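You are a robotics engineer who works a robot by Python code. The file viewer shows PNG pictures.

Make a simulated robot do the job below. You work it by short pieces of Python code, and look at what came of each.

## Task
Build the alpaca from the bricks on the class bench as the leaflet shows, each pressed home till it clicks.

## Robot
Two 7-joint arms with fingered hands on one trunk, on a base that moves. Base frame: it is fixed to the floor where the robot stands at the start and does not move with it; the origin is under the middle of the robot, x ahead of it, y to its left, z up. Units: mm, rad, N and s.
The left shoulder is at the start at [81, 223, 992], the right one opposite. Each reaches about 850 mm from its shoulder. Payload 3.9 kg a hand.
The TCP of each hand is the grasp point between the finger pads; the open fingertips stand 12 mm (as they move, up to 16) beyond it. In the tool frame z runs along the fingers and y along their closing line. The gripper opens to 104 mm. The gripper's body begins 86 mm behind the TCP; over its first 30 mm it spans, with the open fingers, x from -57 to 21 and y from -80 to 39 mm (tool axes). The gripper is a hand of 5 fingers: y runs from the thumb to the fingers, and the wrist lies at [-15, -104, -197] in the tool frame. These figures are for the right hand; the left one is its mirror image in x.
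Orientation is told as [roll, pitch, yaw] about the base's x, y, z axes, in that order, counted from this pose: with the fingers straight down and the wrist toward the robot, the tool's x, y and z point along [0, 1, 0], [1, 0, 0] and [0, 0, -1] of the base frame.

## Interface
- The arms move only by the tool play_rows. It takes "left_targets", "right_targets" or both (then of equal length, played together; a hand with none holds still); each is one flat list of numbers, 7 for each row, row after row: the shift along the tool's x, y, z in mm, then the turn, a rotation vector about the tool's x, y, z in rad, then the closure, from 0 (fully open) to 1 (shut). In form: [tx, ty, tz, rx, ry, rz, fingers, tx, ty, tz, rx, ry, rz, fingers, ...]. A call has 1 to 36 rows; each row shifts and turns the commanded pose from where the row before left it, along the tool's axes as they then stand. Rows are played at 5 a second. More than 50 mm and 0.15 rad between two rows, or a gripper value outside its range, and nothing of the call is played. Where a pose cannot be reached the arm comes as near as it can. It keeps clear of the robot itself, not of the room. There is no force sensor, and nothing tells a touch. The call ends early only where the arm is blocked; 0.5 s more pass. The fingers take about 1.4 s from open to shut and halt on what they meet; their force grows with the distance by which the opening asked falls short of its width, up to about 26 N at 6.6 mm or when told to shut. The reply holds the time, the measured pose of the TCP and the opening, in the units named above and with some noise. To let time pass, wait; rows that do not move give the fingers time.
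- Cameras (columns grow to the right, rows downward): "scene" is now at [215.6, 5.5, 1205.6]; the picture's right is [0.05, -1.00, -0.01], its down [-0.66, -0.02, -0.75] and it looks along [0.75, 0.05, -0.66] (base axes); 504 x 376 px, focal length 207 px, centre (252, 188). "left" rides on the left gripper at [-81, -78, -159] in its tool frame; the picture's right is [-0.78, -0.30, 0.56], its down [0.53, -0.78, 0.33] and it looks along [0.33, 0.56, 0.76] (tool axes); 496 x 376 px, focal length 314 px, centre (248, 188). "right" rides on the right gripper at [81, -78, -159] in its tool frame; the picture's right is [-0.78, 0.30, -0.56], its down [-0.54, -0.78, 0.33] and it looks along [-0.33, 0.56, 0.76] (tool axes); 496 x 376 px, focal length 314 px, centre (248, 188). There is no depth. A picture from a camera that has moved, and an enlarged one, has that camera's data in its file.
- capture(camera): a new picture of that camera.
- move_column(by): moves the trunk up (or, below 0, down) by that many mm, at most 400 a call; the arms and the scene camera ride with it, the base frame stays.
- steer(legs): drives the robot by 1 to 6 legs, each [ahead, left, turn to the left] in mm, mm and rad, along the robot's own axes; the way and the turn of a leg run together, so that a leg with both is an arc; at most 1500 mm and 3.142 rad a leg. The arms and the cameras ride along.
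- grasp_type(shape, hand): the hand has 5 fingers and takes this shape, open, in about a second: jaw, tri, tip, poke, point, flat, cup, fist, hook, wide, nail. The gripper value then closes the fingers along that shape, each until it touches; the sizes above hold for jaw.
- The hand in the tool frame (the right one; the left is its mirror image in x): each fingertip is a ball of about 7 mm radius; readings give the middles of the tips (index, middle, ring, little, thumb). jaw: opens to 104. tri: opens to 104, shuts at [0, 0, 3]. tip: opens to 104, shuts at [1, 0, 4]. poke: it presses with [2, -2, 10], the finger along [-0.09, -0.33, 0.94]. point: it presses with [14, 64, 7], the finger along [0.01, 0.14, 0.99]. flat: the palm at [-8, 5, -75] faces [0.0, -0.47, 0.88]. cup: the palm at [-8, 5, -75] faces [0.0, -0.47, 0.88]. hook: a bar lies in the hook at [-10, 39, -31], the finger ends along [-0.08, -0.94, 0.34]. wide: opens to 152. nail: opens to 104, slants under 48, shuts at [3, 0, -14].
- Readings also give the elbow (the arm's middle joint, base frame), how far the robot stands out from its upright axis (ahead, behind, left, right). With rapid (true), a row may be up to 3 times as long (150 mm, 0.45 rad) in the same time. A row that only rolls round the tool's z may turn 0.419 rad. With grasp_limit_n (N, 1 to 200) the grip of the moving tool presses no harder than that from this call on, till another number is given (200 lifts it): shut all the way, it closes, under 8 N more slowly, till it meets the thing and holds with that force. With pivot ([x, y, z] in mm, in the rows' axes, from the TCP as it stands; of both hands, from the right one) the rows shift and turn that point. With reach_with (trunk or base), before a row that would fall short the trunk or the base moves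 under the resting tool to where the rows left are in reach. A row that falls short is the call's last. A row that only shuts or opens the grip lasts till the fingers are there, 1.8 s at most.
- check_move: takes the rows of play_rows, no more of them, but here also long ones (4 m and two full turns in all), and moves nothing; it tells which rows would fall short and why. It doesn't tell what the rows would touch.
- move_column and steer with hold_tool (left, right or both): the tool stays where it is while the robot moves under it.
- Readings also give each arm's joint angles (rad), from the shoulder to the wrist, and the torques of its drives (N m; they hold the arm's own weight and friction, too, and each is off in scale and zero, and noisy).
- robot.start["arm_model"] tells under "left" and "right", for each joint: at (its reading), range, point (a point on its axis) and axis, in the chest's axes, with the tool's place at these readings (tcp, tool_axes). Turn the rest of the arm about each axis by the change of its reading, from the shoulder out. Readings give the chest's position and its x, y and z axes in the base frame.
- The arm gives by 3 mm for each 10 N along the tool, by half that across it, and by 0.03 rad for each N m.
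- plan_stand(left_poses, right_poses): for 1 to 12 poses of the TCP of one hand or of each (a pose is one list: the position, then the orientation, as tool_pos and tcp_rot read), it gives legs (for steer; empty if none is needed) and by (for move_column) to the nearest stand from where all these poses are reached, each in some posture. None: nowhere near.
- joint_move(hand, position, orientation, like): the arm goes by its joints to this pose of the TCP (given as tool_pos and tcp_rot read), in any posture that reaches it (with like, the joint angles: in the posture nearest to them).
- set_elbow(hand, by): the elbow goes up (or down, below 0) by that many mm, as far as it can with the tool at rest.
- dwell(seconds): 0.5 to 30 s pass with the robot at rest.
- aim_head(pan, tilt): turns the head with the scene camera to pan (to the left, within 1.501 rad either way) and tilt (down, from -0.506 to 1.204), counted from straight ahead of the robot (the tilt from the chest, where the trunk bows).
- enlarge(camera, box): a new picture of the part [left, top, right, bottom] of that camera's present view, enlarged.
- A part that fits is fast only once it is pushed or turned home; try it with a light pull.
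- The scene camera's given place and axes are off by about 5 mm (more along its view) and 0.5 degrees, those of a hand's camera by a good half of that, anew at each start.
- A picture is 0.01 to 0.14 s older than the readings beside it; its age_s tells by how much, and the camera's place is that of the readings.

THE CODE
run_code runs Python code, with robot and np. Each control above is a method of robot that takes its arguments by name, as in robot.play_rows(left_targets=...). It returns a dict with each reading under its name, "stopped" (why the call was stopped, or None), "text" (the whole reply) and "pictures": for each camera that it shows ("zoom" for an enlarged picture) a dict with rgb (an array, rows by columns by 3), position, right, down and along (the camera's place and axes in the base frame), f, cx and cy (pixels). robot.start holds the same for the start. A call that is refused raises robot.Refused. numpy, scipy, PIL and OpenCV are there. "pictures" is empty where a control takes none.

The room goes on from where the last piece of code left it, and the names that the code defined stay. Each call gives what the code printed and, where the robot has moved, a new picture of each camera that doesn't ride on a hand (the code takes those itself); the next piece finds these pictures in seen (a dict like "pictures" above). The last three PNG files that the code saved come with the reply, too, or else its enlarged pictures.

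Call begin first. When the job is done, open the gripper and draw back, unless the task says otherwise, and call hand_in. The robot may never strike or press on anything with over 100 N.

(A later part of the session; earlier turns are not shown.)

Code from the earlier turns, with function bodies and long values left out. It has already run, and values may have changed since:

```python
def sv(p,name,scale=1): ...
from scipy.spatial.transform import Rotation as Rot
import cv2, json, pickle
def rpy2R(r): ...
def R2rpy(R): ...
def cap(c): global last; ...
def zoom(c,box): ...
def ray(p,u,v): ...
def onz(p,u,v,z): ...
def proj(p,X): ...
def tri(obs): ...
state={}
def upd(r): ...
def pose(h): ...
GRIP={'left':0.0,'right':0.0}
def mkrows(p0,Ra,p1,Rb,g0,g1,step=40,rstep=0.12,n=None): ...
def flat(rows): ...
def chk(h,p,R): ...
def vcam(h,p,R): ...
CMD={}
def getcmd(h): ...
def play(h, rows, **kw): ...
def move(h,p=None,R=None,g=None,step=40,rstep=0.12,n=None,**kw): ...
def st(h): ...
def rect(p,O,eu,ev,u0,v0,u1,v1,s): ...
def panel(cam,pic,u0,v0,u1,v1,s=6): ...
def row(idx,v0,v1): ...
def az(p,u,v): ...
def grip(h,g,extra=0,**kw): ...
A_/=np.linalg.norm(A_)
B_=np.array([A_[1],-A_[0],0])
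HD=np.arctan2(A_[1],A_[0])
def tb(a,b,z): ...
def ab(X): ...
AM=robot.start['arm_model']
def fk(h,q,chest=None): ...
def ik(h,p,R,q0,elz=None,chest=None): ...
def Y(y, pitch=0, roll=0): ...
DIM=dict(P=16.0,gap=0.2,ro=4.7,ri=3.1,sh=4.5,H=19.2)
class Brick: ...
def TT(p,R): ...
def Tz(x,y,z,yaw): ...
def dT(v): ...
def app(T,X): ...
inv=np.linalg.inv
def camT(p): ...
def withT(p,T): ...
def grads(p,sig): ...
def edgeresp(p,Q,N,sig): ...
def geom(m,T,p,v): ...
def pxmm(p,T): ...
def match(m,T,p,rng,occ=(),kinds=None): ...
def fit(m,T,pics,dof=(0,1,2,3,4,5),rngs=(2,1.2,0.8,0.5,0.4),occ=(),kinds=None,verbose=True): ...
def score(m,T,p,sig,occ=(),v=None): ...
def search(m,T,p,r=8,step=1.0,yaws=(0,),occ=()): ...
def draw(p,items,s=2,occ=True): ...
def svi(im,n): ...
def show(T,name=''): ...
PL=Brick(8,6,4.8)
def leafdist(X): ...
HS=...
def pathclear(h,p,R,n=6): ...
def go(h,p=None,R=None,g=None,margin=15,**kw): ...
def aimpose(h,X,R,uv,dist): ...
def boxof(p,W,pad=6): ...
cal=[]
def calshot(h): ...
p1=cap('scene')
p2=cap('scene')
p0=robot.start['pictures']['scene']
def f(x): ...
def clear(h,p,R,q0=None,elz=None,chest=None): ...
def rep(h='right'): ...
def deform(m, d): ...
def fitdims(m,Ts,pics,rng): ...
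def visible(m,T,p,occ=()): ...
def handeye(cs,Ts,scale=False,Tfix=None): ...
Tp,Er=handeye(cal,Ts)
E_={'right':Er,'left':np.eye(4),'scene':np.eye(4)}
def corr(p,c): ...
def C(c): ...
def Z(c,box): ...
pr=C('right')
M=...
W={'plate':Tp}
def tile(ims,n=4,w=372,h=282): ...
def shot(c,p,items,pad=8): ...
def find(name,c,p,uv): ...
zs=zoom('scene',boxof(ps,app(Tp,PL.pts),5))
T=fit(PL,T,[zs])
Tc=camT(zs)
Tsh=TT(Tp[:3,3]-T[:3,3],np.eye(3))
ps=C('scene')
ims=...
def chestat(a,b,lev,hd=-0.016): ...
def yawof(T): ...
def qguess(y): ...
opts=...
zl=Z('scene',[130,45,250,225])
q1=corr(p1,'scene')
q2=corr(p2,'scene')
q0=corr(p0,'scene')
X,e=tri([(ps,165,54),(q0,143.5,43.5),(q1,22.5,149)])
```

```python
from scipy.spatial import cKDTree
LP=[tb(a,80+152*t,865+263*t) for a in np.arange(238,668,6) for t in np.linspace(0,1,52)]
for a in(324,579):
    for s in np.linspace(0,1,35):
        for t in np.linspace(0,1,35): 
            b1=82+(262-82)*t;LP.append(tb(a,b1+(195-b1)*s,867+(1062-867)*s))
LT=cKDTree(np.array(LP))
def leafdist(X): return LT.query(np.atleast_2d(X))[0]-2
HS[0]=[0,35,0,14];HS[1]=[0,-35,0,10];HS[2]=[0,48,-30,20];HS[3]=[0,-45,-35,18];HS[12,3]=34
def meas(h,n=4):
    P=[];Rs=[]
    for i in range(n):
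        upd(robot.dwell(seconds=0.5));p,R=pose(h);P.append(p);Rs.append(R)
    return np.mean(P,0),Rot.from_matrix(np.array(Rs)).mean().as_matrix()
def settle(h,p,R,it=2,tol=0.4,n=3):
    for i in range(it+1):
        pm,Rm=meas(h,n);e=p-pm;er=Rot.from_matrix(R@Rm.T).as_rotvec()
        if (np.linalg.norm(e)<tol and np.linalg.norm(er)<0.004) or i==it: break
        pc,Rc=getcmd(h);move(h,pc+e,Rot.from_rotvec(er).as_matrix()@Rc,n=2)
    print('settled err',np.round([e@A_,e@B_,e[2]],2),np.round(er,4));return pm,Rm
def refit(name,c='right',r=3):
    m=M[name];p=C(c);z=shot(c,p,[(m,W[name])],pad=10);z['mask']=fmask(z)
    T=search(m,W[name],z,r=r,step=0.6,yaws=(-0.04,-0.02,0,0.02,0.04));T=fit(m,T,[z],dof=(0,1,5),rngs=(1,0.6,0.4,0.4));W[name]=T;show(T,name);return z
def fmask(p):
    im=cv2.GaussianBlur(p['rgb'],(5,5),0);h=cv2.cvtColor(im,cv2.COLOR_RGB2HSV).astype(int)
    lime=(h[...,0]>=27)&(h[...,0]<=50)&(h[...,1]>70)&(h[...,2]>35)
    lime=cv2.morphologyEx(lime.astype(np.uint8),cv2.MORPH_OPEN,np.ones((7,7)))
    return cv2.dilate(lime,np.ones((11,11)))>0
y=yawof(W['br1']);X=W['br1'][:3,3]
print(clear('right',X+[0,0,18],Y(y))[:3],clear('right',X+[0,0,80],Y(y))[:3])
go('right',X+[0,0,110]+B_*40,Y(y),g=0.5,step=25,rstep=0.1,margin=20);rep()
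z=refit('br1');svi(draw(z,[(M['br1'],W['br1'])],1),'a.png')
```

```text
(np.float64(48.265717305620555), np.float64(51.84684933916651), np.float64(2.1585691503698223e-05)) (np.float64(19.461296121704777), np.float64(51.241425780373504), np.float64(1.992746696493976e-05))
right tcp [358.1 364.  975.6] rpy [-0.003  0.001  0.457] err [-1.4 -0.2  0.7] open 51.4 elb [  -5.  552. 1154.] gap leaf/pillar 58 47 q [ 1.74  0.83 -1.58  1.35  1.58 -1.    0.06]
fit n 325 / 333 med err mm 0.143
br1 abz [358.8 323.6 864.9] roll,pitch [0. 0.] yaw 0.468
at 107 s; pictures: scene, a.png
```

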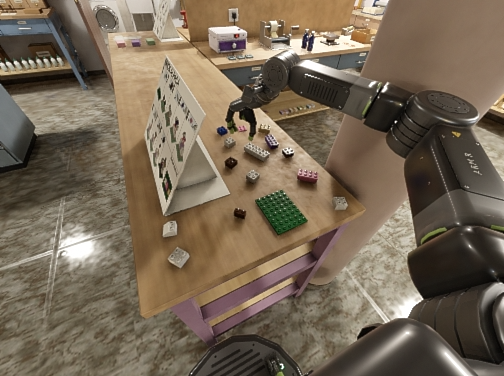

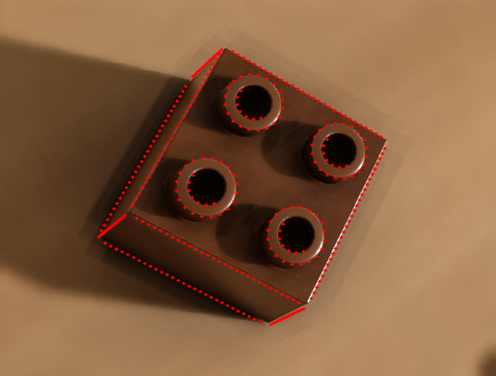

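```python
m=M['br1'];T=fit(m,W['br1'],[z],dof=(0,1,2,5),rngs=(1,0.6,0.4,0.3));show(T)
T2=fit(m,T,[z],rngs=(0.6,0.4,0.3));show(T2)
svi(draw(z,[(m,T)],2),'a.png')
p=C('right');zs_=[shot('right',p,[(M[n],W[n])]) for n in('w2','br1')];
Tw=fit(M['w2'],search(M['w2'],W['w2'],zs_[0],r=3,step=0.6),[zs_[0]],dof=(0,1,2,5),rngs=(1,0.6,0.4,0.3));show(Tw)
svi(draw(zs_[0],[(M['w2'],Tw)],2),'b.png')
d,_=fitdims(m,[Tw,T],zs_,0.5)
```

```text
fit n 332 / 333 med err mm 0.086
 abz [360.8 323.4 860.3] roll,pitch [0. 0.] yaw 0.468
fit n 333 / 333 med err mm 0.05
 abz [360.6 323.5 861.4] roll,pitch [-0.009 -0.015] yaw 0.467
fit n 242 / 246 med err mm 0.05
 abz [267.4 360.9 862.7] roll,pitch [0. 0.] yaw 0.442
dro,dri,dsh,dgap,dh [-0.01  0.11 -0.5   0.25 -0.39] 0.034175573062674394
at 107 s; pictures: a.png, b.png
```

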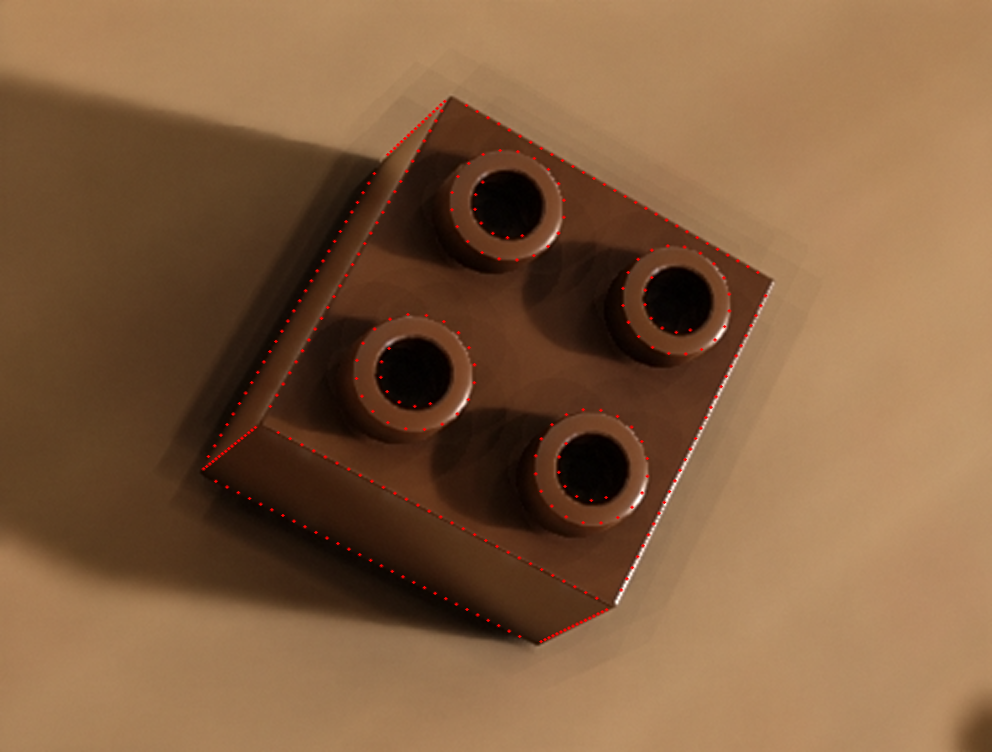

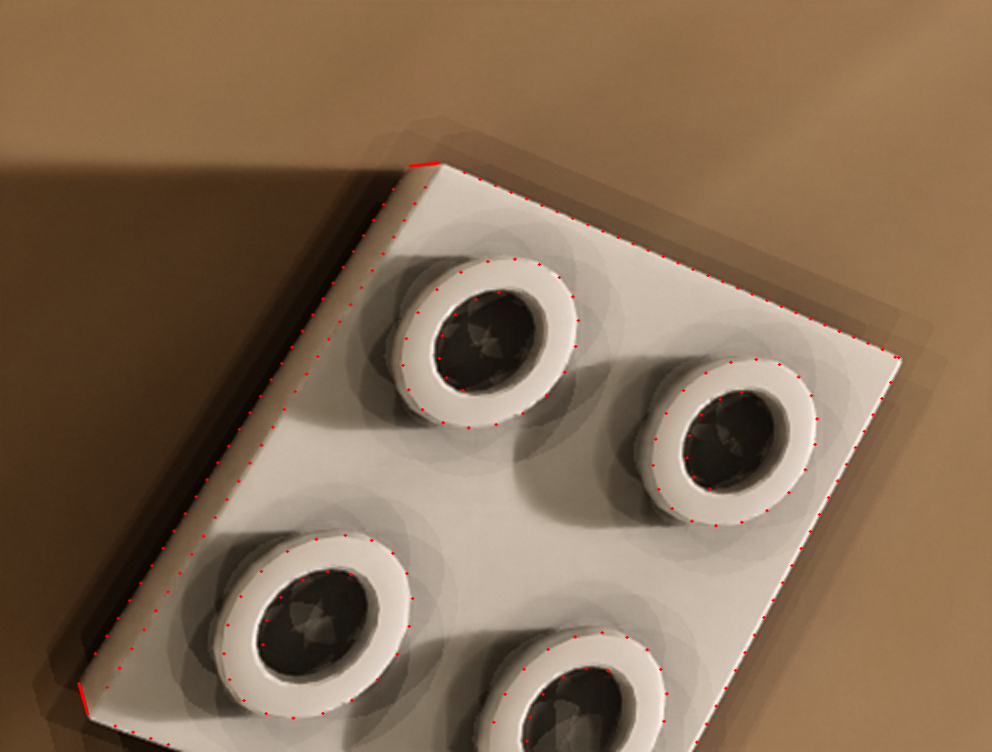

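```python
DIM.update(ro=4.67,ri=2.92,sh=4.5,gap=0.5)
for m in M.values(): m.build()
z=refit('br1')
y=yawof(W['br1']);X=W['br1'][:3,3]
go('right',X+[0,0,50],Y(y),step=15,margin=15);settle('right',X+[0,0,50],Y(y),it=1);rep()
z=refit('br1');show(fit(M['br1'],W['br1'],[z]),'free')
y=yawof(W['br1']);X=W['br1'][:3,3]
pc,Rc=getcmd('right');pm,Rm=meas('right');move('right',pc+(X+[0,0,19]-pm),step=8);settle('right',X+[0,0,18],Y(y),it=2);rep()
p=C('right');sv(p,'a.png',2);ps=C('scene');zs=shot('scene',ps,[(M['br1'],W['br1'])],pad=18);sv(zs,'b.png')
```

```text
fit n 329 / 333 med err mm 0.074
br1 abz [358.9 323.5 864.9] roll,pitch [0. 0.] yaw 0.466
settled err [ 0.84  0.45 -3.03] [0.0022 0.0002 0.0017]
right tcp [358.1 323.  917.9] rpy [-0.001  0.002  0.464] err [-0.4 -1.5 -0.1] open 51.3 elb [  10.  541. 1131.] gap leaf/pillar 30 51 q [ 1.67  0.78 -1.65  1.4   1.49 -0.88  0.18]
numpy/_core/fromnumeric.py:3860: RuntimeWarning: Mean of empty slice.
  return _methods._mean(a, axis=axis, dtype=dtype,
numpy/_core/_methods.py:144: RuntimeWarning: invalid value encountered in scalar divide
  ret = ret.dtype.type(ret / rcount)
fit n 0 / 323 med err mm nan
br1 abz [348.8 320.5 864.9] roll,pitch [0. 0.] yaw 0.475
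fit n 0 / 323 med err mm nan
free abz [348.8 320.5 864.9] roll,pitch [0. 0.] yaw 0.475
settled err [-1.4   2.45 -1.1 ] [ 0.0037 -0.0015  0.0028]
right tcp [350.2 318.  884. ] rpy [0.    0.004 0.472] err [ 0.6 -0.3  0.2] open 51.3 elb [   9.  544. 1123.] gap leaf/pillar 43 50 q [ 1.65  0.79 -1.7   1.44  1.45 -0.81  0.22]
at 122 s; pictures: scene, a.png, b.png
```

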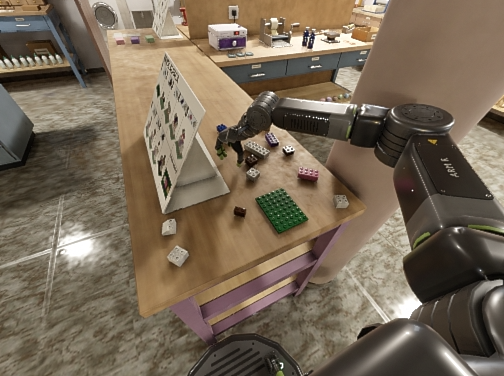

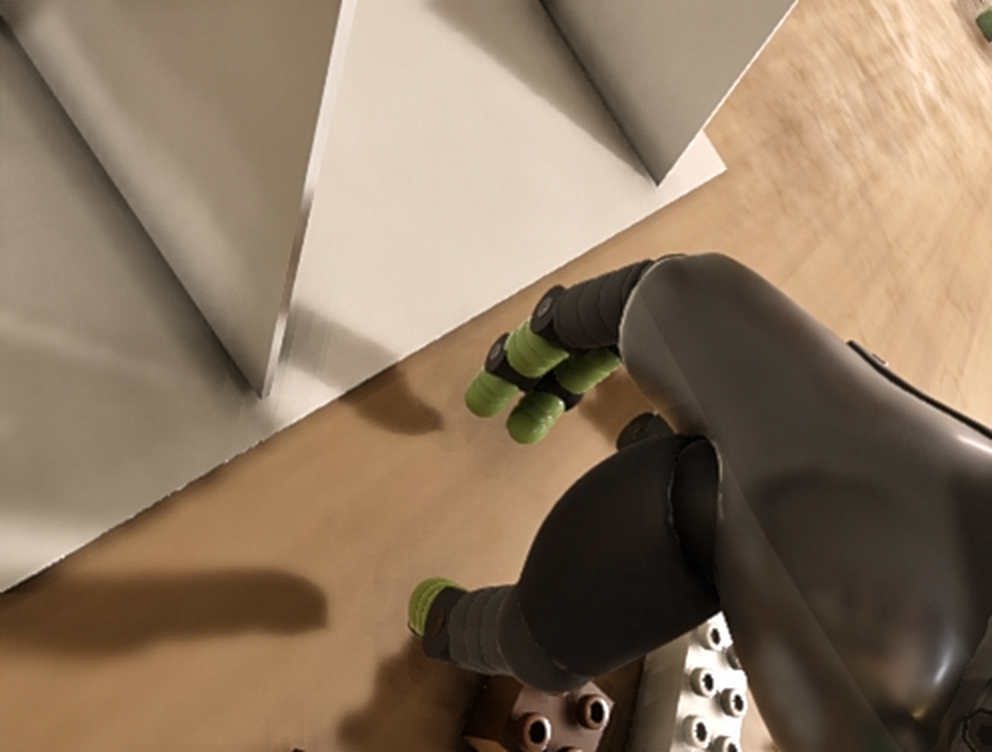

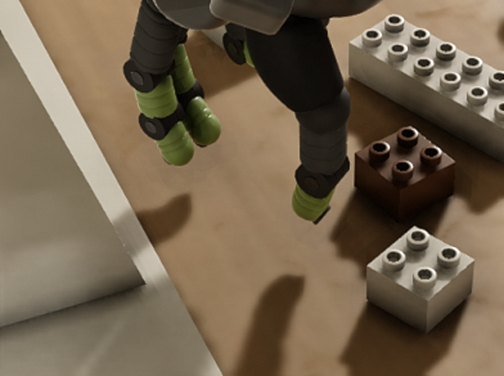

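```python
sv(z,'a.png');print(z['position'],z['f'],z['age_s'])
print(state['chest position'],state['trunk travel left (down, up)'],state['robot x, y, heading'])
LOG=[]
def lg():
    p,R=pose('right');c=getcmd('right');e=p-c[0];print(state['time_s'],ab(p),np.round([e@A_,e@B_,e[2]],1),np.round(Rot.from_matrix(R@c[1].T).as_rotvec(),3),state['chest position'],state['right_joint torques'])
lg()
move('right',getcmd('right')[0]+[0,0,30]+B_*3,step=8);lg()
move('right',getcmd('right')[0]+[0,0,50]+B_*40,step=15);lg()
for i in range(4): upd(robot.dwell(seconds=0.5));lg()
p=C('right');sv(p,'b.png',2)
```

```text
[ 685.52516834   66.25459524 1077.15203724] 1407.2 0.046
[168.0, -136.5, 1127.4] [-245.0, 146.0] [171.1, -134.6, 0.708]
122.0 [350.2 318.  884. ] [ 0.6 -0.3  0.2] [-0.001  0.003  0.001] [168.0, -136.5, 1127.4] [11.32, -0.26, 9.15, -0.6, -0.18, 0.93, -0.02]
123.1 [348.8 322.  913.7] [-0.7  0.7 -0.1] [0.002 0.003 0.003] [167.9, -136.7, 1127.4] [11.25, -0.86, 8.91, -1.19, -0.07, 0.88, -0.06]
124.5 [350.3 363.  963.8] [ 0.8  1.7 -0. ] [0.    0.004 0.003] [166.9, -137.0, 1128.7] [11.12, -0.88, 9.33, -1.04, -0.04, 0.86, -0.04]
125.0 [350.1 363.1 963.8] [ 0.6  1.8 -0. ] [-0.002  0.004  0.002] [166.9, -137.0, 1128.7] [11.0, -0.79, 9.21, -0.72, -0.09, 0.99, -0.04]
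125.5 [350.1 363.1 963.7] [ 0.6  1.8 -0.1] [-0.002  0.004  0.002] [166.9, -137.0, 1128.7] [11.16, -1.14, 9.11, -0.85, -0.08, 1.0, -0.03]
126.0 [350.1 363.1 963.7] [ 0.6  1.8 -0.1] [-0.002  0.004  0.002] [166.9, -137.0, 1128.7] [11.07, -1.08, 9.04, -0.6, -0.1, 0.99, -0.01]
126.5 [350.1 363.1 963.7] [ 0.6  1.8 -0.1] [0.001 0.004 0.003] [166.9, -137.0, 1128.7] [11.15, -0.95, 9.11, -0.81, -0.12, 0.97, -0.04]
at 127 s; pictures: scene, a.png, b.png
```

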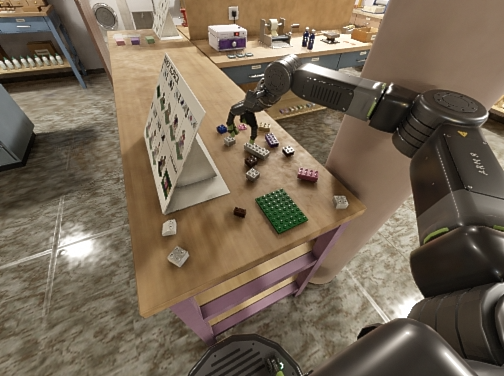

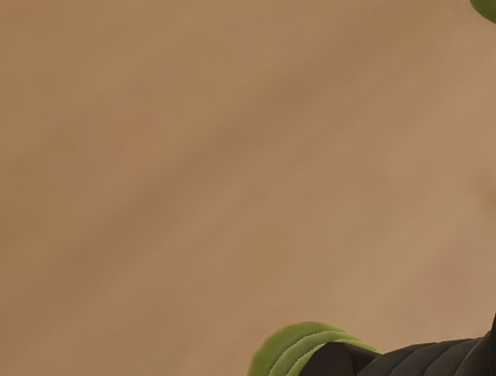

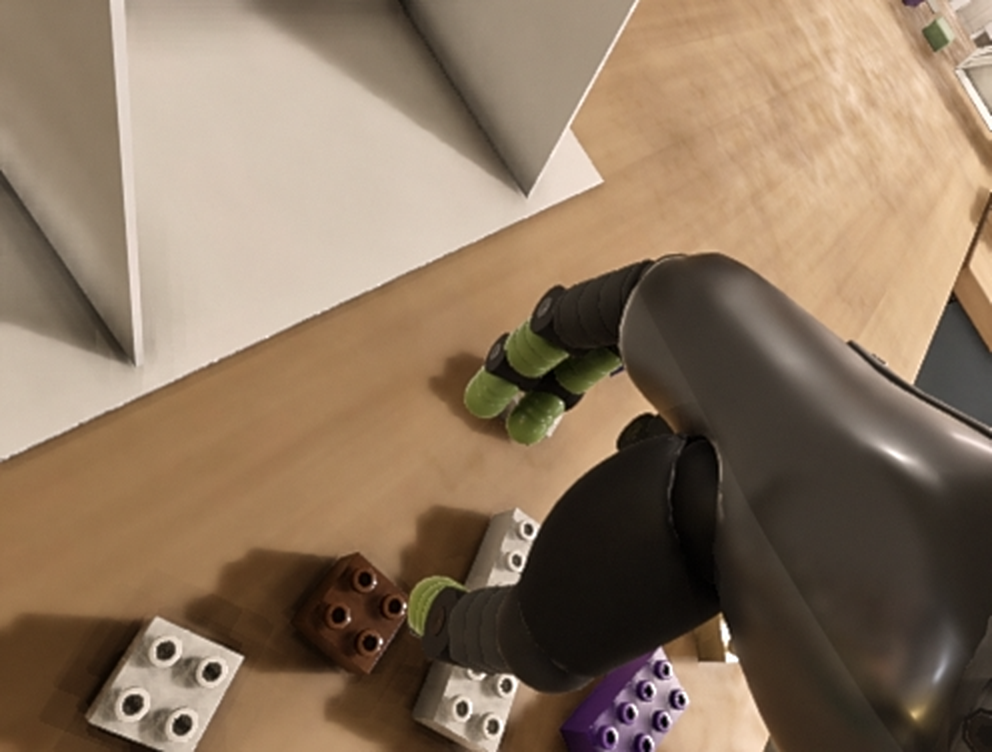

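```python
def quality(m,T,p,occ=()):
    i,q,n,w=match(m,T,p,0.5,occ)
    if len(i)==0: return 0
    e=np.abs(((proj(p,app(T,m.pts[i]))-q)*n).sum(1))/pxmm(p,T);return float(np.mean((w>0.5)&(e<0.35)))
def refit(name,c='right',r=3,minq=0.55):
    m=M[name];p=C(c);z=shot(c,p,[(m,W[name])],pad=10);z['mask']=fmask(z);globals()['zlast']=z
    T=search(m,W[name],z,r=r,step=0.6,yaws=(-0.04,-0.02,0,0.02,0.04));T=fit(m,T,[z],dof=(0,1,5),rngs=(1,0.6,0.4,0.4),verbose=False);qq=quality(m,T,z)
    if qq<minq: svi(draw(z,[(m,T)],1),'bad.png');raise Exception(f'poor fit {name} {qq}')
    W[name]=T;show(T,f'{name} q{qq:.2f}');return z
ims=[find('br1','right',p,(183,305))]
for n in('w2',): ims.append(draw(refit(n),[(M[n],W[n])]))
ps=C('scene');zs=Z('scene',[205,112,335,210]);sv(zs,'b.png',2)
svi(draw(zs,[(M[n],W[n]) for n in M if n!='slope']),'b.png')
def plan_img(extra=()):
    s=2;im=np.full((640*s//2+300,620*s,3),230,np.uint8)
    def P(X): x=ab(X);return (int(x[1]*s),int(im.shape[0]-(x[0]-150)*s))
    for n in W:
        m=M[n];cs=app(W[n],[[m.a,m.b,0],[-m.a,m.b,0],[-m.a,-m.b,0],[m.a,-m.b,0]]);cv2.polylines(im,[np.array([P(c) for c in cs])],True,(0,0,0));cv2.putText(im,n,P(W[n][:3,3]),0,0.4,(200,0,0))
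    for X,r in extra: cv2.circle(im,P(X),int(r*s),(0,120,0))
    return im
def fingerclear(name,y,opening=50,xs=(9.4,-9.4),off=(0,0)):
    R=Y(y);X=W[name][:3,3]+R@[off[0],off[1],0];o=[]
    F=[X+R@[x,opening/2+7+d,0] for x in xs for d in(0,5)]+[X+R@[0,-opening/2-7-d,0] for d in (0,5)]
    for n in W:
        if n==name: continue
        L=app(inv(W[n]),F);d=np.linalg.norm(np.maximum(np.abs(L[:,:2])-[M[n].a,M[n].b],0),axis=1).min()-7.5;o.append((round(d,1),n))
    return sorted(o)[:2]
y=yawof(W['br1'])
for k in(-1,0,1): 
    yy=y+k*np.pi/2;print(round(yy,2),fingerclear('br1',yy,46),np.round(clear('right',W['br1'][:3,3]+[0,0,18],Y(yy),qguess(yy),1140)[:3]))
```

```text
fit n 323 / 333 med err mm 0.12
br1 abz [330.2 383.9 864.9] roll,pitch [0. 0.] yaw 0.232
w2 q0.98 abz [268.1 360.5 864.9] roll,pitch [0. 0.] yaw 0.442
-1.34 [(np.float64(2.2), 'w6'), (np.float64(29.2), 'w2')] [ 9. 97.  0.]
0.23 [(np.float64(17.2), 'w2'), (np.float64(23.2), 'w6')] [79. 44.  0.]
1.8 [(np.float64(3.8), 'w6'), (np.float64(19.9), 'w2')] [ 64. 119.   0.]
at 127 s; pictures: b.png
```

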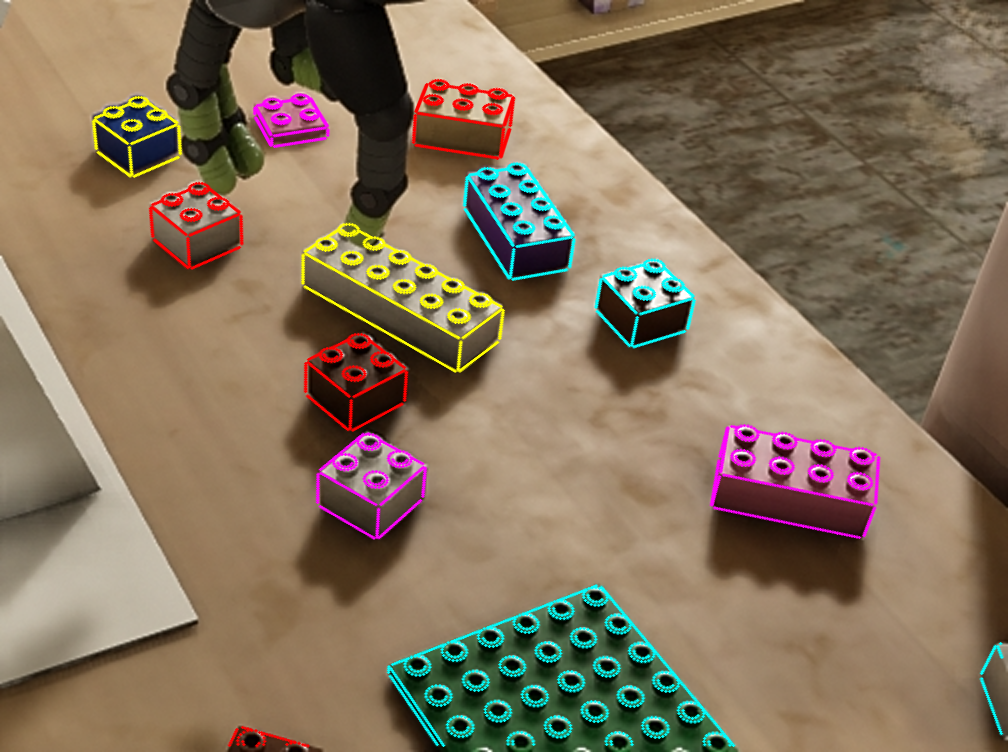

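```python
y=yawof(W['br1']);X=W['br1'][:3,3]
go('right',X+[0,0,90],Y(y),step=15,rstep=0.06);lg()
z=refit('br1');X=W['br1'][:3,3];y=yawof(W['br1'])
go('right',X+[0,0,45],Y(y),step=10);lg()
for i in range(2): upd(robot.dwell(seconds=0.5));lg()
z=refit('br1');show(fit(M['br1'],W['br1'],[z]),'free');svi(draw(z,[(M['br1'],W['br1'])],1),'a.png')
```

```text
127.8 [329.3 384.9 955.6] [-0.9  1.   0.7] [ 0.001 -0.004 -0.003] [166.7, -137.3, 1128.7] [10.27, -1.73, 9.34, -1.16, -0.19, 0.83, -0.05]
br1 q0.95 abz [330.2 385.2 864.9] roll,pitch [0. 0.] yaw 0.232
129.3 [329.4 385.2 910.7] [-0.8  0.1  0.8] [-0.002 -0.003 -0.001] [167.8, -138.5, 1128.8] [10.34, -0.36, 9.35, -0.34, -0.35, 0.97, 0.02]
129.8 [329.4 385.2 911.1] [-0.9 -0.   1.2] [-0.002 -0.003 -0.001] [167.8, -138.5, 1128.8] [10.61, -0.75, 9.24, -0.7, -0.3, 0.87, 0.0]
130.3 [329.4 385.2 911.2] [-0.8  0.1  1.3] [-0.002 -0.003 -0.001] [167.8, -138.5, 1128.8] [10.32, -0.71, 9.19, -0.94, -0.31, 0.88, -0.03]
br1 q0.78 abz [329.7 384.4 864.9] roll,pitch [0. 0.] yaw 0.23
fit n 320 / 324 med err mm 0.058
free abz [331.  385.3 862.8] roll,pitch [-0.016 -0.004] yaw 0.228
at 130 s; pictures: scene, a.png
```

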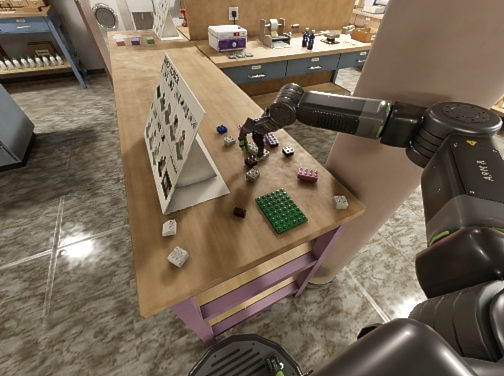

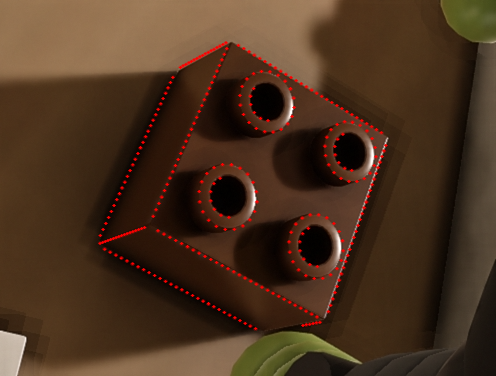

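```python
X=W['br1'][:3,3]
pc,Rc=getcmd('right');pm,Rm=pose('right');move('right',pc+(X+[0,0,17.5]-pm),step=8);lg()
z=refit('br1')
grip('right',1.0,grasp_limit_n=20);lg();print(state['right_opening'],state['right_fingertips'])
p=C('right');z1=shot('right',p,[(M['br1'],W['br1'])],pad=20)
move('right',getcmd('right')[0]+[0,0,40],step=8);lg();print(state['right_opening'],state['right_fingertips'])
p=C('right');z2=Z('right',[185,200,305,310])
svi(np.hstack([z1['rgb'],z2['rgb']]),'a.png')
```

```text
131.4 [329.6 385.6 880.1] [-0.9  1.3 -1. ] [-0.003 -0.001 -0.001] [167.9, -138.4, 1128.8] [10.16, -0.79, 9.25, -0.8, -0.36, 1.0, 0.01]
br1 q0.83 abz [329.2 382.7 864.9] roll,pitch [0. 0.] yaw 0.232
132.9 [329.8 385.7 880.5] [-0.7  1.3 -0.6] [-0.002 -0.003 -0.001] [167.8, -138.5, 1128.8] [10.15, -0.36, 9.05, -0.49, -0.3, 0.9, -0.01]
26.7 [[7.7, 20.5, 4.4], [-8.9, 20.3, 4.4], [-25.6, -7.1, -58.0], [-35.5, -8.1, -63.7], [-0.7, -20.8, 2.9]]
134.5 [330.2 384.5 920. ] [-0.3  0.1 -1.1] [-0.002 -0.003 -0.001] [167.7, -138.5, 1128.8] [10.55, -0.69, 9.39, -0.94, -0.21, 0.87, -0.06]
24.2 [[8.1, 18.3, 4.1], [-8.4, 20.3, 3.5], [-24.1, -4.1, -65.7], [-37.0, -6.0, -70.3], [-0.7, -20.8, 2.9]]
at 134 s; pictures: scene, a.png
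```

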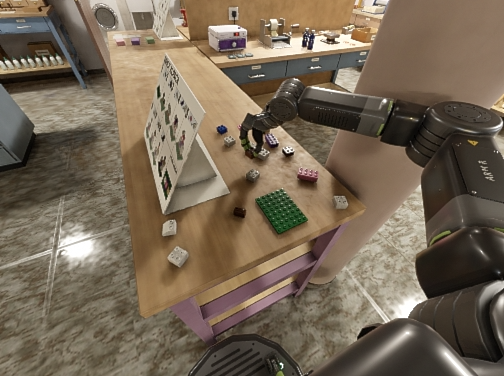

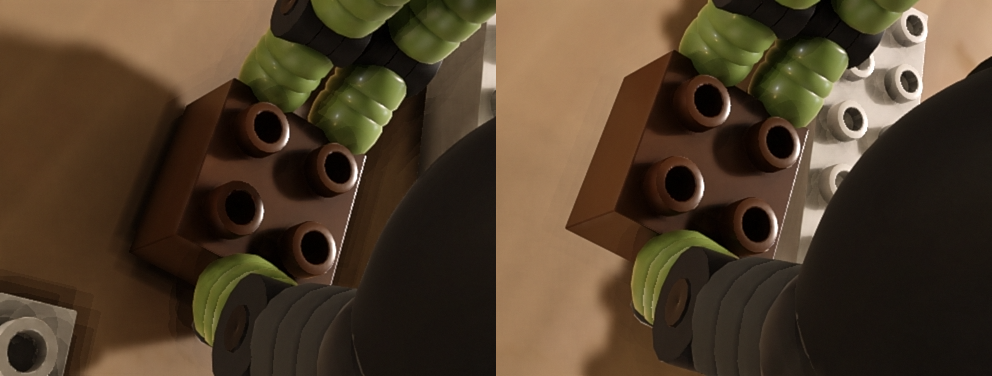

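```python
# tool -> true camera, from the calibration set
TCAM={}
L=[inv(c['tcp'])@camT(c) for c in cal];TCAM['right']=TT(np.mean([l[:3,3] for l in L],0),Rot.from_matrix([l[:3,:3] for l in L]).mean().as_matrix())@Er
def toolof(p,h='right'): return camT(p)@inv(TCAM[h])
FL=TT([0,0,0],np.diag([1,-1,-1.]))  # tool frame turned z up
def showrel(G,name='in hand'):
    e=Rot.from_matrix((FL@G)[:3,:3]).as_euler('xyz');print(name,'xyz(tool)',np.round(G[:3,3],2),'tilt',np.round(e[:2],3),'yaw',round(e[2],3))
def fmask(p):
    im=cv2.GaussianBlur(p['rgb'],(5,5),0);h=cv2.cvtColor(im,cv2.COLOR_RGB2HSV).astype(int)
    lime=(h[...,0]>=28)&(h[...,0]<=50)&(h[...,1]>70)&(h[...,2]>25)
    lime=cv2.morphologyEx(lime.astype(np.uint8),cv2.MORPH_OPEN,np.ones((7,7)))
    return cv2.dilate(lime,np.ones((9,9)))>0
def inhand(name,G,h='right',r=3,srch=True):
    m=M[name];p=C(h);Tt=toolof(p,h);T=Tt@G;z=shot(h,p,[(m,T)],pad=7);z['mask']=fmask(z);Tt=toolof(z,h);T=Tt@G
    if srch: T=search(m,T,z,r=r,step=0.6,yaws=(-0.06,-0.03,0,0.03,0.06))
    T=fit(m,T,[z],rngs=(1.5,1,0.7,0.5,0.35,0.3),verbose=False);G=inv(Tt)@T;showrel(G,f'q{quality(m,T,z):.2f}');return G,z,T
G=inv(toolof(z1))@W['br1'];showrel(G)
G,z,T=inhand('br1',G);svi(draw(z,[(M['br1'],T)]),'a.png')
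for i in range(2):
    upd(robot.dwell(seconds=1));G,z,T=inhand('br1',G,srch=False)
```

```text
in hand xyz(tool) [ 2.    1.25 17.14] tilt [0.002 0.001] yaw -1.568
q0.82 xyz(tool) [ 0.46 -0.24 19.15] tilt [-0.013  0.005] yaw -1.543
q0.82 xyz(tool) [ 0.45 -0.24 19.17] tilt [-0.013  0.005] yaw -1.544
q0.82 xyz(tool) [ 0.45 -0.24 19.17] tilt [-0.013  0.005] yaw -1.544
at 136 s; pictures: scene, a.png
```

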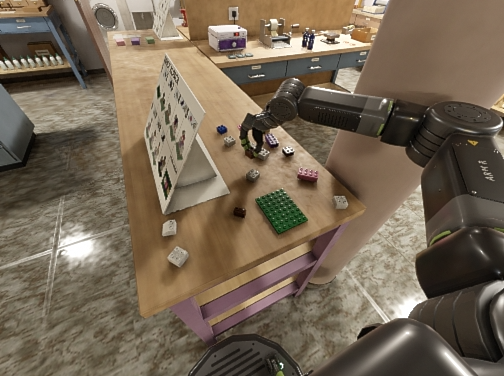

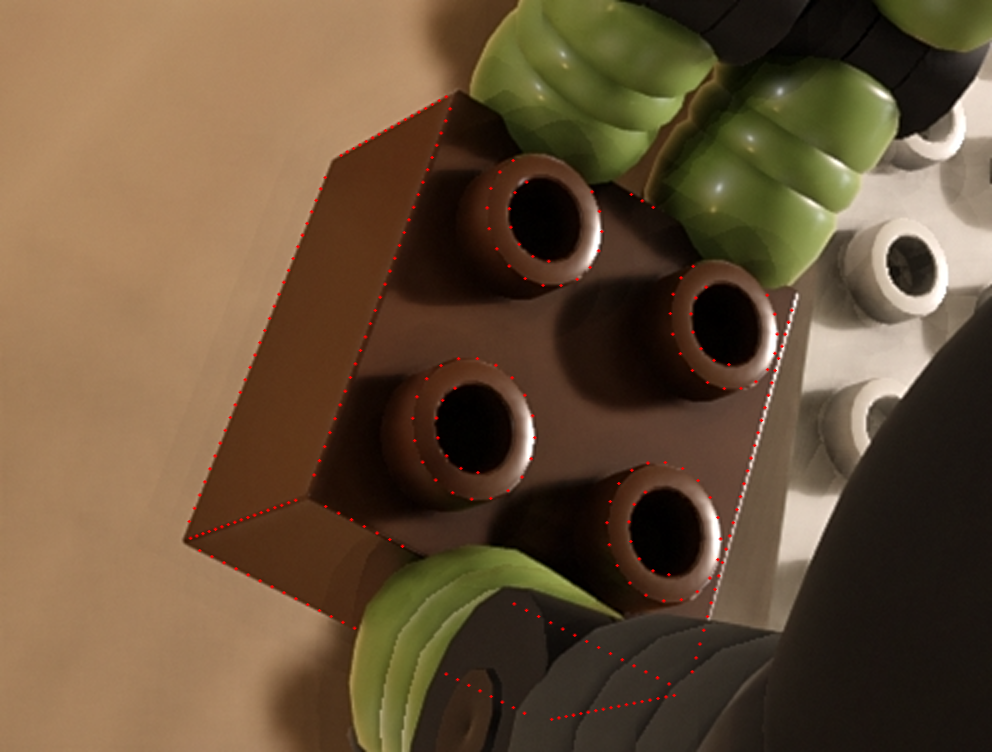

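```python
def slot(x,lev,yaw=0): return Tz(x,0,PL.h+19.2*lev,yaw)
SL={'br1':slot(32,0)}
def toolfor(Tb,G,ywant):
    # tool pose that puts the held brick (G) at Tb, among the brick's symmetric turns
    return Tb@inv(G)
def symG(name,G,Tb,ywant):
    m=M[name];ks=[0] if m.slope else([0,1,2,3] if m.nx==m.ny else[0,2]);best=None
    for k in ks:
        G2=G@Tz(0,0,0,k*np.pi/2);Tt=Tb@inv(G2);d=abs((R2rpy(Tt[:3,:3])[2]-HD-ywant+np.pi)%(2*np.pi)-np.pi)
        if best is None or d<best[0]: best=(d,G2)
    return best[1]
def up(d): return TT([0,0,d],np.eye(3))
G=symG('br1',G,W['plate']@SL['br1'],1.57)
Tt=up(25)@W['plate']@SL['br1']@inv(G);print(ab(Tt[:3,3]),R2rpy(Tt[:3,:3])-[0,0,HD])
go('right',getcmd('right')[0]+[0,0,30],step=15)
print(pathclear('right',Tt[:3,3]+[0,0,35],Tt[:3,:3]))
go('right',Tt[:3,3]+[0,0,35],Tt[:3,:3],step=20,rstep=0.09,margin=30);rep()
go('right',Tt[:3,3],step=10,margin=30);rep()
p=C('right');sv(p,'a.png',2)
```

```text
[151.9 373.2 913.5] [ 0.01283481 -0.00456819  1.56588484]
[87. 39. -0.]
right tcp [150.3 373.7 948.4] rpy [ 0.015 -0.006  1.566] err [-1.6  0.5 -0.1] open 24.1 elb [-103.  617. 1129.] gap leaf/pillar 130 42 q [ 1.66  1.2  -1.53  1.76  2.16 -1.3  -1.08]
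right tcp [151.4 375.  913.9] rpy [ 0.015 -0.006  1.566] err [-0.5  1.7  0.4] open 24.1 elb [-102.  621. 1120.] gap leaf/pillar 146 41 q [ 1.59  1.2  -1.55  1.76  2.13 -1.24 -1.12]
at 142 s; pictures: scene, a.png
```

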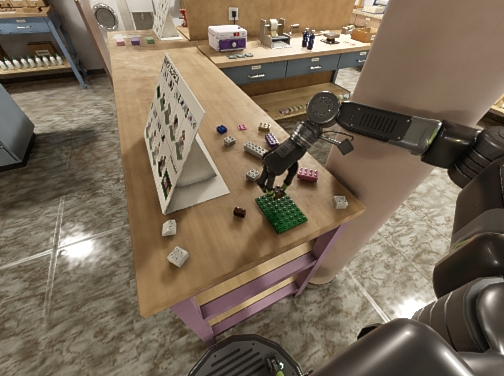

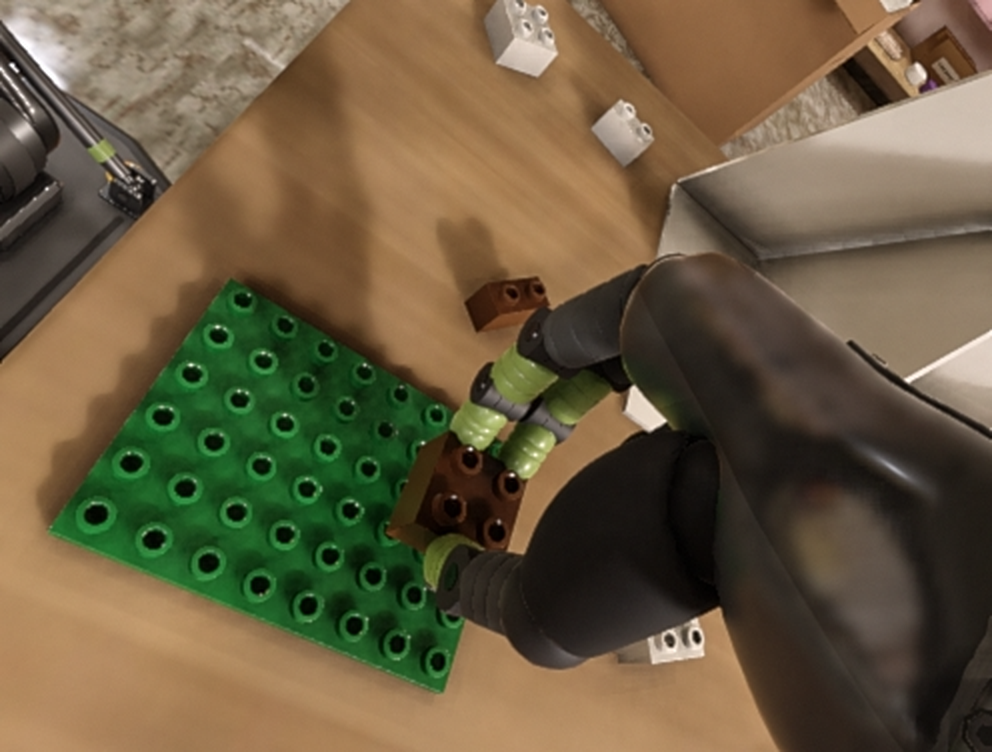

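```python
rng=np.random.default_rng(0);TG=tb(122,374,915);res=[]
qL=np.array(state['left_joint angles'])
for i in range(4000):
    r=np.array([rng.uniform(-0.8,0.8),rng.uniform(-1.1,0.1),rng.uniform(-1.2,0.3)]);R=rpy2R(r+[0,0,HD]);uv=(rng.uniform(330,400),rng.uniform(90,200));d=rng.uniform(270,320)
    p=aimpose('left',TG,R,uv,d);c=vcam('left',p,R)['position'];el=np.arcsin((c[2]-TG[2])/d)
    if not 0.15<el<0.4: continue
    S=HS.copy();S[:,0]*=-1;X=p+S[:,:3]@R.T;x=np.array([ab(k) for k in X])
    if (x[:,2]-S[:,3])[x[:,0]>-40].min(initial=2000)<915 or (x[:,1]+S[:,3]).max()>262 or (leafdist(X)-S[:,3]).min()<35: continue
    res.append((r,uv,d,p,c,el))
print(len(res));out=[]
for r,uv,d,p,c,el in res[:150]:
    q,e,pts=ik('left',p,rpy2R(r+[0,0,HD]),qL,1130)
    rg=np.array(AM['left']['range']);mg=np.minimum(q-rg[:,0],rg[:,1]-q).min()
    if e<0.5: out.append((mg,r,uv,d,p,c,el,q,pts))
out.sort(key=lambda o:-o[0])
for o in out[:8]: print(round(o[0],2),np.round(o[1],2),np.round(o[2]),round(o[3]),'tcp',ab(o[4]),'cam',ab(o[5]),round(o[6],2),np.round(o[7],1),'elb',ab(o[8][3]))
```

```text
13
0.32 [ 0.16 -0.64 -1.19] [361. 120.] 320 tcp [140.7 199.9 946.5] cam [ -13.   101.9 1014.9] 0.32 [ 1.7  0.5 -1.9  2.2 -0.1 -0.6  1.5] elb [  67.7 -269.9 1130. ]
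0.32 [-0.05 -0.84 -1.  ] [387. 173.] 319 tcp [135.  209.7 955.6] cam [ -20.   103.2 1006.1] 0.29 [ 1.7  0.5 -2.1  2.2 -0.6 -0.8  2.1] elb [  71.8 -261.2 1130. ]
0.19 [ 0.45 -0.71 -1.2 ] [392. 110.] 310 tcp [128.8 198.4 963. ] cam [-50.6 129.4 994.3] 0.26 [ 1.7  0.4 -2.   2.3 -0.2 -1.1  1.5] elb [  83.1 -233.  1130. ]
0.15 [-0.09 -0.93 -0.61] [390. 191.] 316 tcp [ 75.3 222.5 956.5] cam [-109.9  174.4  993. ] 0.25 [ 1.7  0.1 -2.2  2.4 -0.4 -1.7  2.1] elb [ 100.9 -122.6 1130. ]
0.15 [-0.28 -0.75 -0.37] [399. 181.] 306 tcp [ 81.7 223.1 954.3] cam [ -95.1  191.7 1029.7] 0.38 [ 1.7  0.1 -2.   2.4 -0.1 -1.7  2.2] elb [ 100.9 -128.  1130. ]
0.15 [ 0.24 -0.62 -0.77] [393. 106.] 298 tcp [ 94.1 206.9 957.1] cam [ -88.8  192.6 1022.4] 0.37 [ 1.7  0.1 -1.9  2.4  0.1 -1.6  1.6] elb [ 100.3 -145.9 1130. ]
0.14 [ 0.35 -0.77 -1.04] [398. 144.] 308 tcp [105.4 211.9 971.7] cam [ -78.8  157.4 1004.1] 0.29 [ 1.7  0.3 -2.   2.4 -0.2 -1.4  1.6] elb [  94.6 -190.3 1130. ]
0.14 [ 0.26 -0.87 -0.96] [390. 164.] 314 tcp [ 89.6 215.1 961.4] cam [-94.9 158.1 986.9] 0.23 [ 1.7  0.2 -2.1  2.4 -0.4 -1.5  1.8] elb [  98.4 -166.4 1130. ]
at 142 s; pictures: none, as the robot has not moved
```

```python
upd(robot.grasp_type(shape='fist',hand='left'));GRIP['left']=0;print(state['left_fingertips'])
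RL=rpy2R(np.array([0.1,-0.72,-1.05])+[0,0,HD]);pL=aimpose('left',TG,RL,(375,150),315);print(ab(pL),ab(vcam('left',pL,RL)['position']))
CMD.pop('left',None)
go('left',tb(120,40,1080),RL,step=25,rstep=0.08,margin=40);rep('left')
go('left',pL+[0,0,10],step=15,margin=30);rep('left');rep('right')
pl=cap('left');sv(pl,'a.png',2)
```

```text
[[-6.7, -5.0, -55.7], [8.8, -6.6, -55.7], [25.9, -10.9, -57.0], [37.9, -10.3, -61.0], [-21.2, 20.9, -20.1]]
[125.  211.7 957.9] [ -37.1  122.9 1019.4]
left tcp [ 120.3   38.  1078.1] rpy [ 0.097 -0.72  -1.046] err [ 0.3 -2.  -1.9] open 0.2 elb [ -84. -418. 1084.] gap leaf/pillar 155 542 q [ 1.27  1.17 -1.    2.49  0.99 -0.56  0.58]
left tcp [126.5 207.1 967.5] rpy [ 0.101 -0.721 -1.046] err [ 1.5 -4.6 -0.4] open 0.2 elb [  12. -256.  942.] gap leaf/pillar 66 373 q [ 0.95  0.47 -1.19  2.28  0.21 -0.87  0.74]
right tcp [149.5 375.4 913.8] rpy [ 0.015 -0.006  1.565] err [-2.5  2.1  0.3] open 24.0 elb [-101.  617. 1121.] gap leaf/pillar 147 41 q [ 1.61  1.2  -1.57  1.76  2.14 -1.23 -1.12]
at 152 s; pictures: scene, a.png
```

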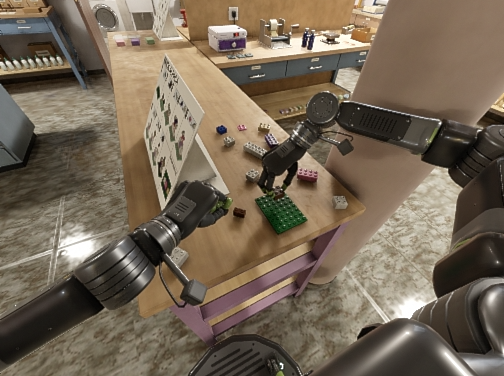

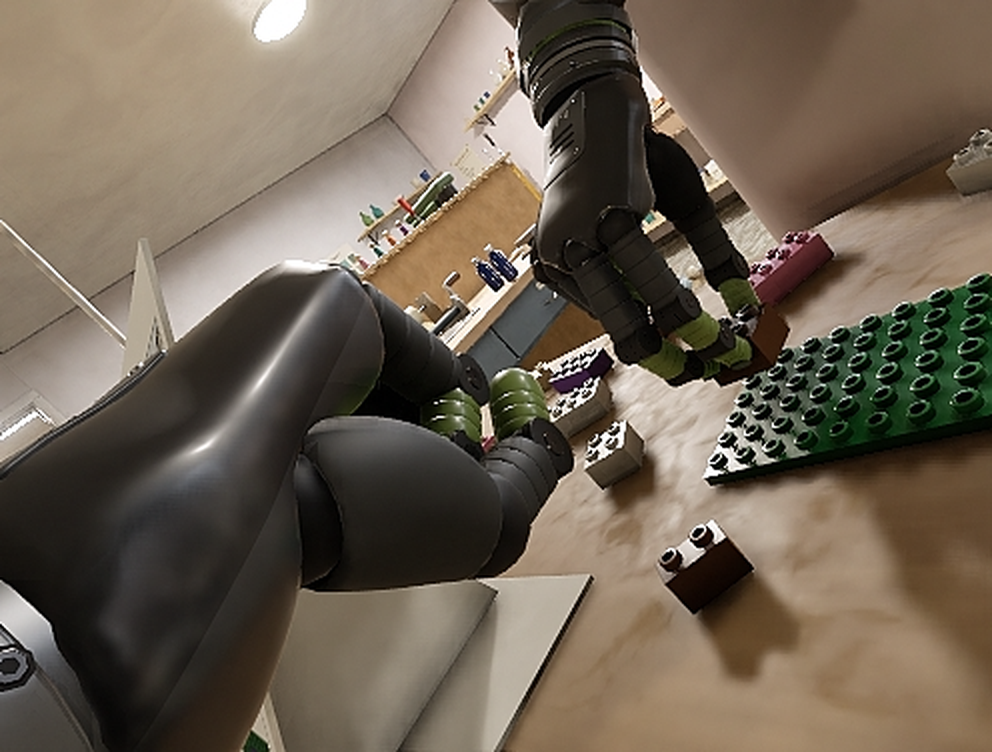

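```python
class Comp:
    def __init__(s,items):
        s.items=items;s.pts=np.vstack([app(T,m.pts) for m,T in items]);s.tg=np.vstack([m.tg@T[:3,:3].T for m,T in items]);s.kind=np.concatenate([m.kind for m,T in items])
        keep=np.ones(len(s.pts),bool)
        for m,T in items:   # drop studs inside other bricks
            L=app(inv(T),s.pts);keep&=~((np.abs(L[:,0])<m.a-.3)&(np.abs(L[:,1])<m.b-.3)&(L[:,2]>0.3)&(L[:,2]<m.h-.3))
        s.pts,s.tg,s.kind=s.pts[keep],s.tg[keep],s.kind[keep]
    def hits(s,X,C,eps=0.15):
        h=np.zeros(len(X),bool)
        for m,T in s.items: Ti=inv(T);h|=m.hits(app(Ti,X),app(Ti,C),eps)
        return h
BUILT=[]
def struct(): return Comp([(PL,np.eye(4))]+[(M[n],SL[n]) for n in BUILT])
def capsmask(p,caps):
    h,w=p['rgb'].shape[:2];mk=np.zeros((h,w),np.uint8)
    for a,b,r in caps:
        for t in np.linspace(0,1,8):
            X=a+(b-a)*t;d=(X-p['position'])@p['along']
            if d>20: q=proj(p,X);cv2.circle(mk,(int(q[0]),int(q[1])),int(r*p['f']/d),1,-1)
    return mk>0
def handcaps(Tt):
    ft=np.array(state['right_fingertips']);caps=[]
    for f in ft[:2]:
        if f[2]>-30: k=f+[0,17,-10];caps+=[(f,k,6.5),(k,np.array([f[0],52,-45]),8),(np.array([f[0],52,-45]),np.array([f[0],35,-80]),10)]
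    f=ft[4];k=f+[0,-8,-20];caps+=[(f,k,7),(k,np.array([2,-36,-50]),10),(np.array([2,-36,-50]),np.array([0,-30,-90]),18),(np.array([-10,10,-80]),np.array([-15,-30,-130]),30)]
    return [(app(Tt,a),app(Tt,b),r) for a,b,r in caps]
def masked(z,Tt): z['mask']=fmask(z)|capsmask(z,handcaps(Tt));return z
def regstruct(c,p,S,occ,Tt,srch=0,focus=None):
    # returns the zoom picture and the structure's pose as this camera sees it
    T=TS.get(c,W['plate']);z=masked(shot(c,p,[(S,T)],pad=5),Tt)
    if srch: T=search(S,T,z,r=srch,step=1.0,yaws=(-0.015,0,0.015),occ=occ);T=fit(S,T,[z],dof=(0,1,2,5),rngs=(1.5,1),occ=occ,verbose=False)
    T=fit(S,T,[z],rngs=(1.2,0.8,0.6,0.5),occ=occ,verbose=False)
    return z,T
TS={}
S=struct();pr=C('right');Tt=toolof(pr);occ=[(M['br1'],Tt@G)]
zr,Tr=regstruct('right',pr,S,occ,Tt,srch=3);show(Tr,'right');print(quality(S,Tr,zr,occ))
pl=C('left');zl,Tl=regstruct('left',pl,S,occ,Tt,srch=10);show(Tl,'left');print(quality(S,Tl,zl,occ))
def dm(z,items):
    im=draw(z,items);mk=cv2.resize(z['mask'].astype(np.uint8),im.shape[1::-1]);cs,_=cv2.findContours(mk,cv2.RETR_LIST,cv2.CHAIN_APPROX_NONE);cv2.drawContours(im,cs,-1,(0,0,255),1);return im
svi(dm(zr,[(S,Tr)]+occ),'a.png');svi(dm(zl,[(S,Tl)]+occ),'b.png')
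```

```text
right abz [119.2 373.5 866.5] roll,pitch [-0.001 -0.001] yaw 0.023
0.8332212508406187
left abz [113.  370.9 861.8] roll,pitch [-0.006 -0.001] yaw 0.022
0.6188369152970923
at 152 s; pictures: a.png, b.png
```

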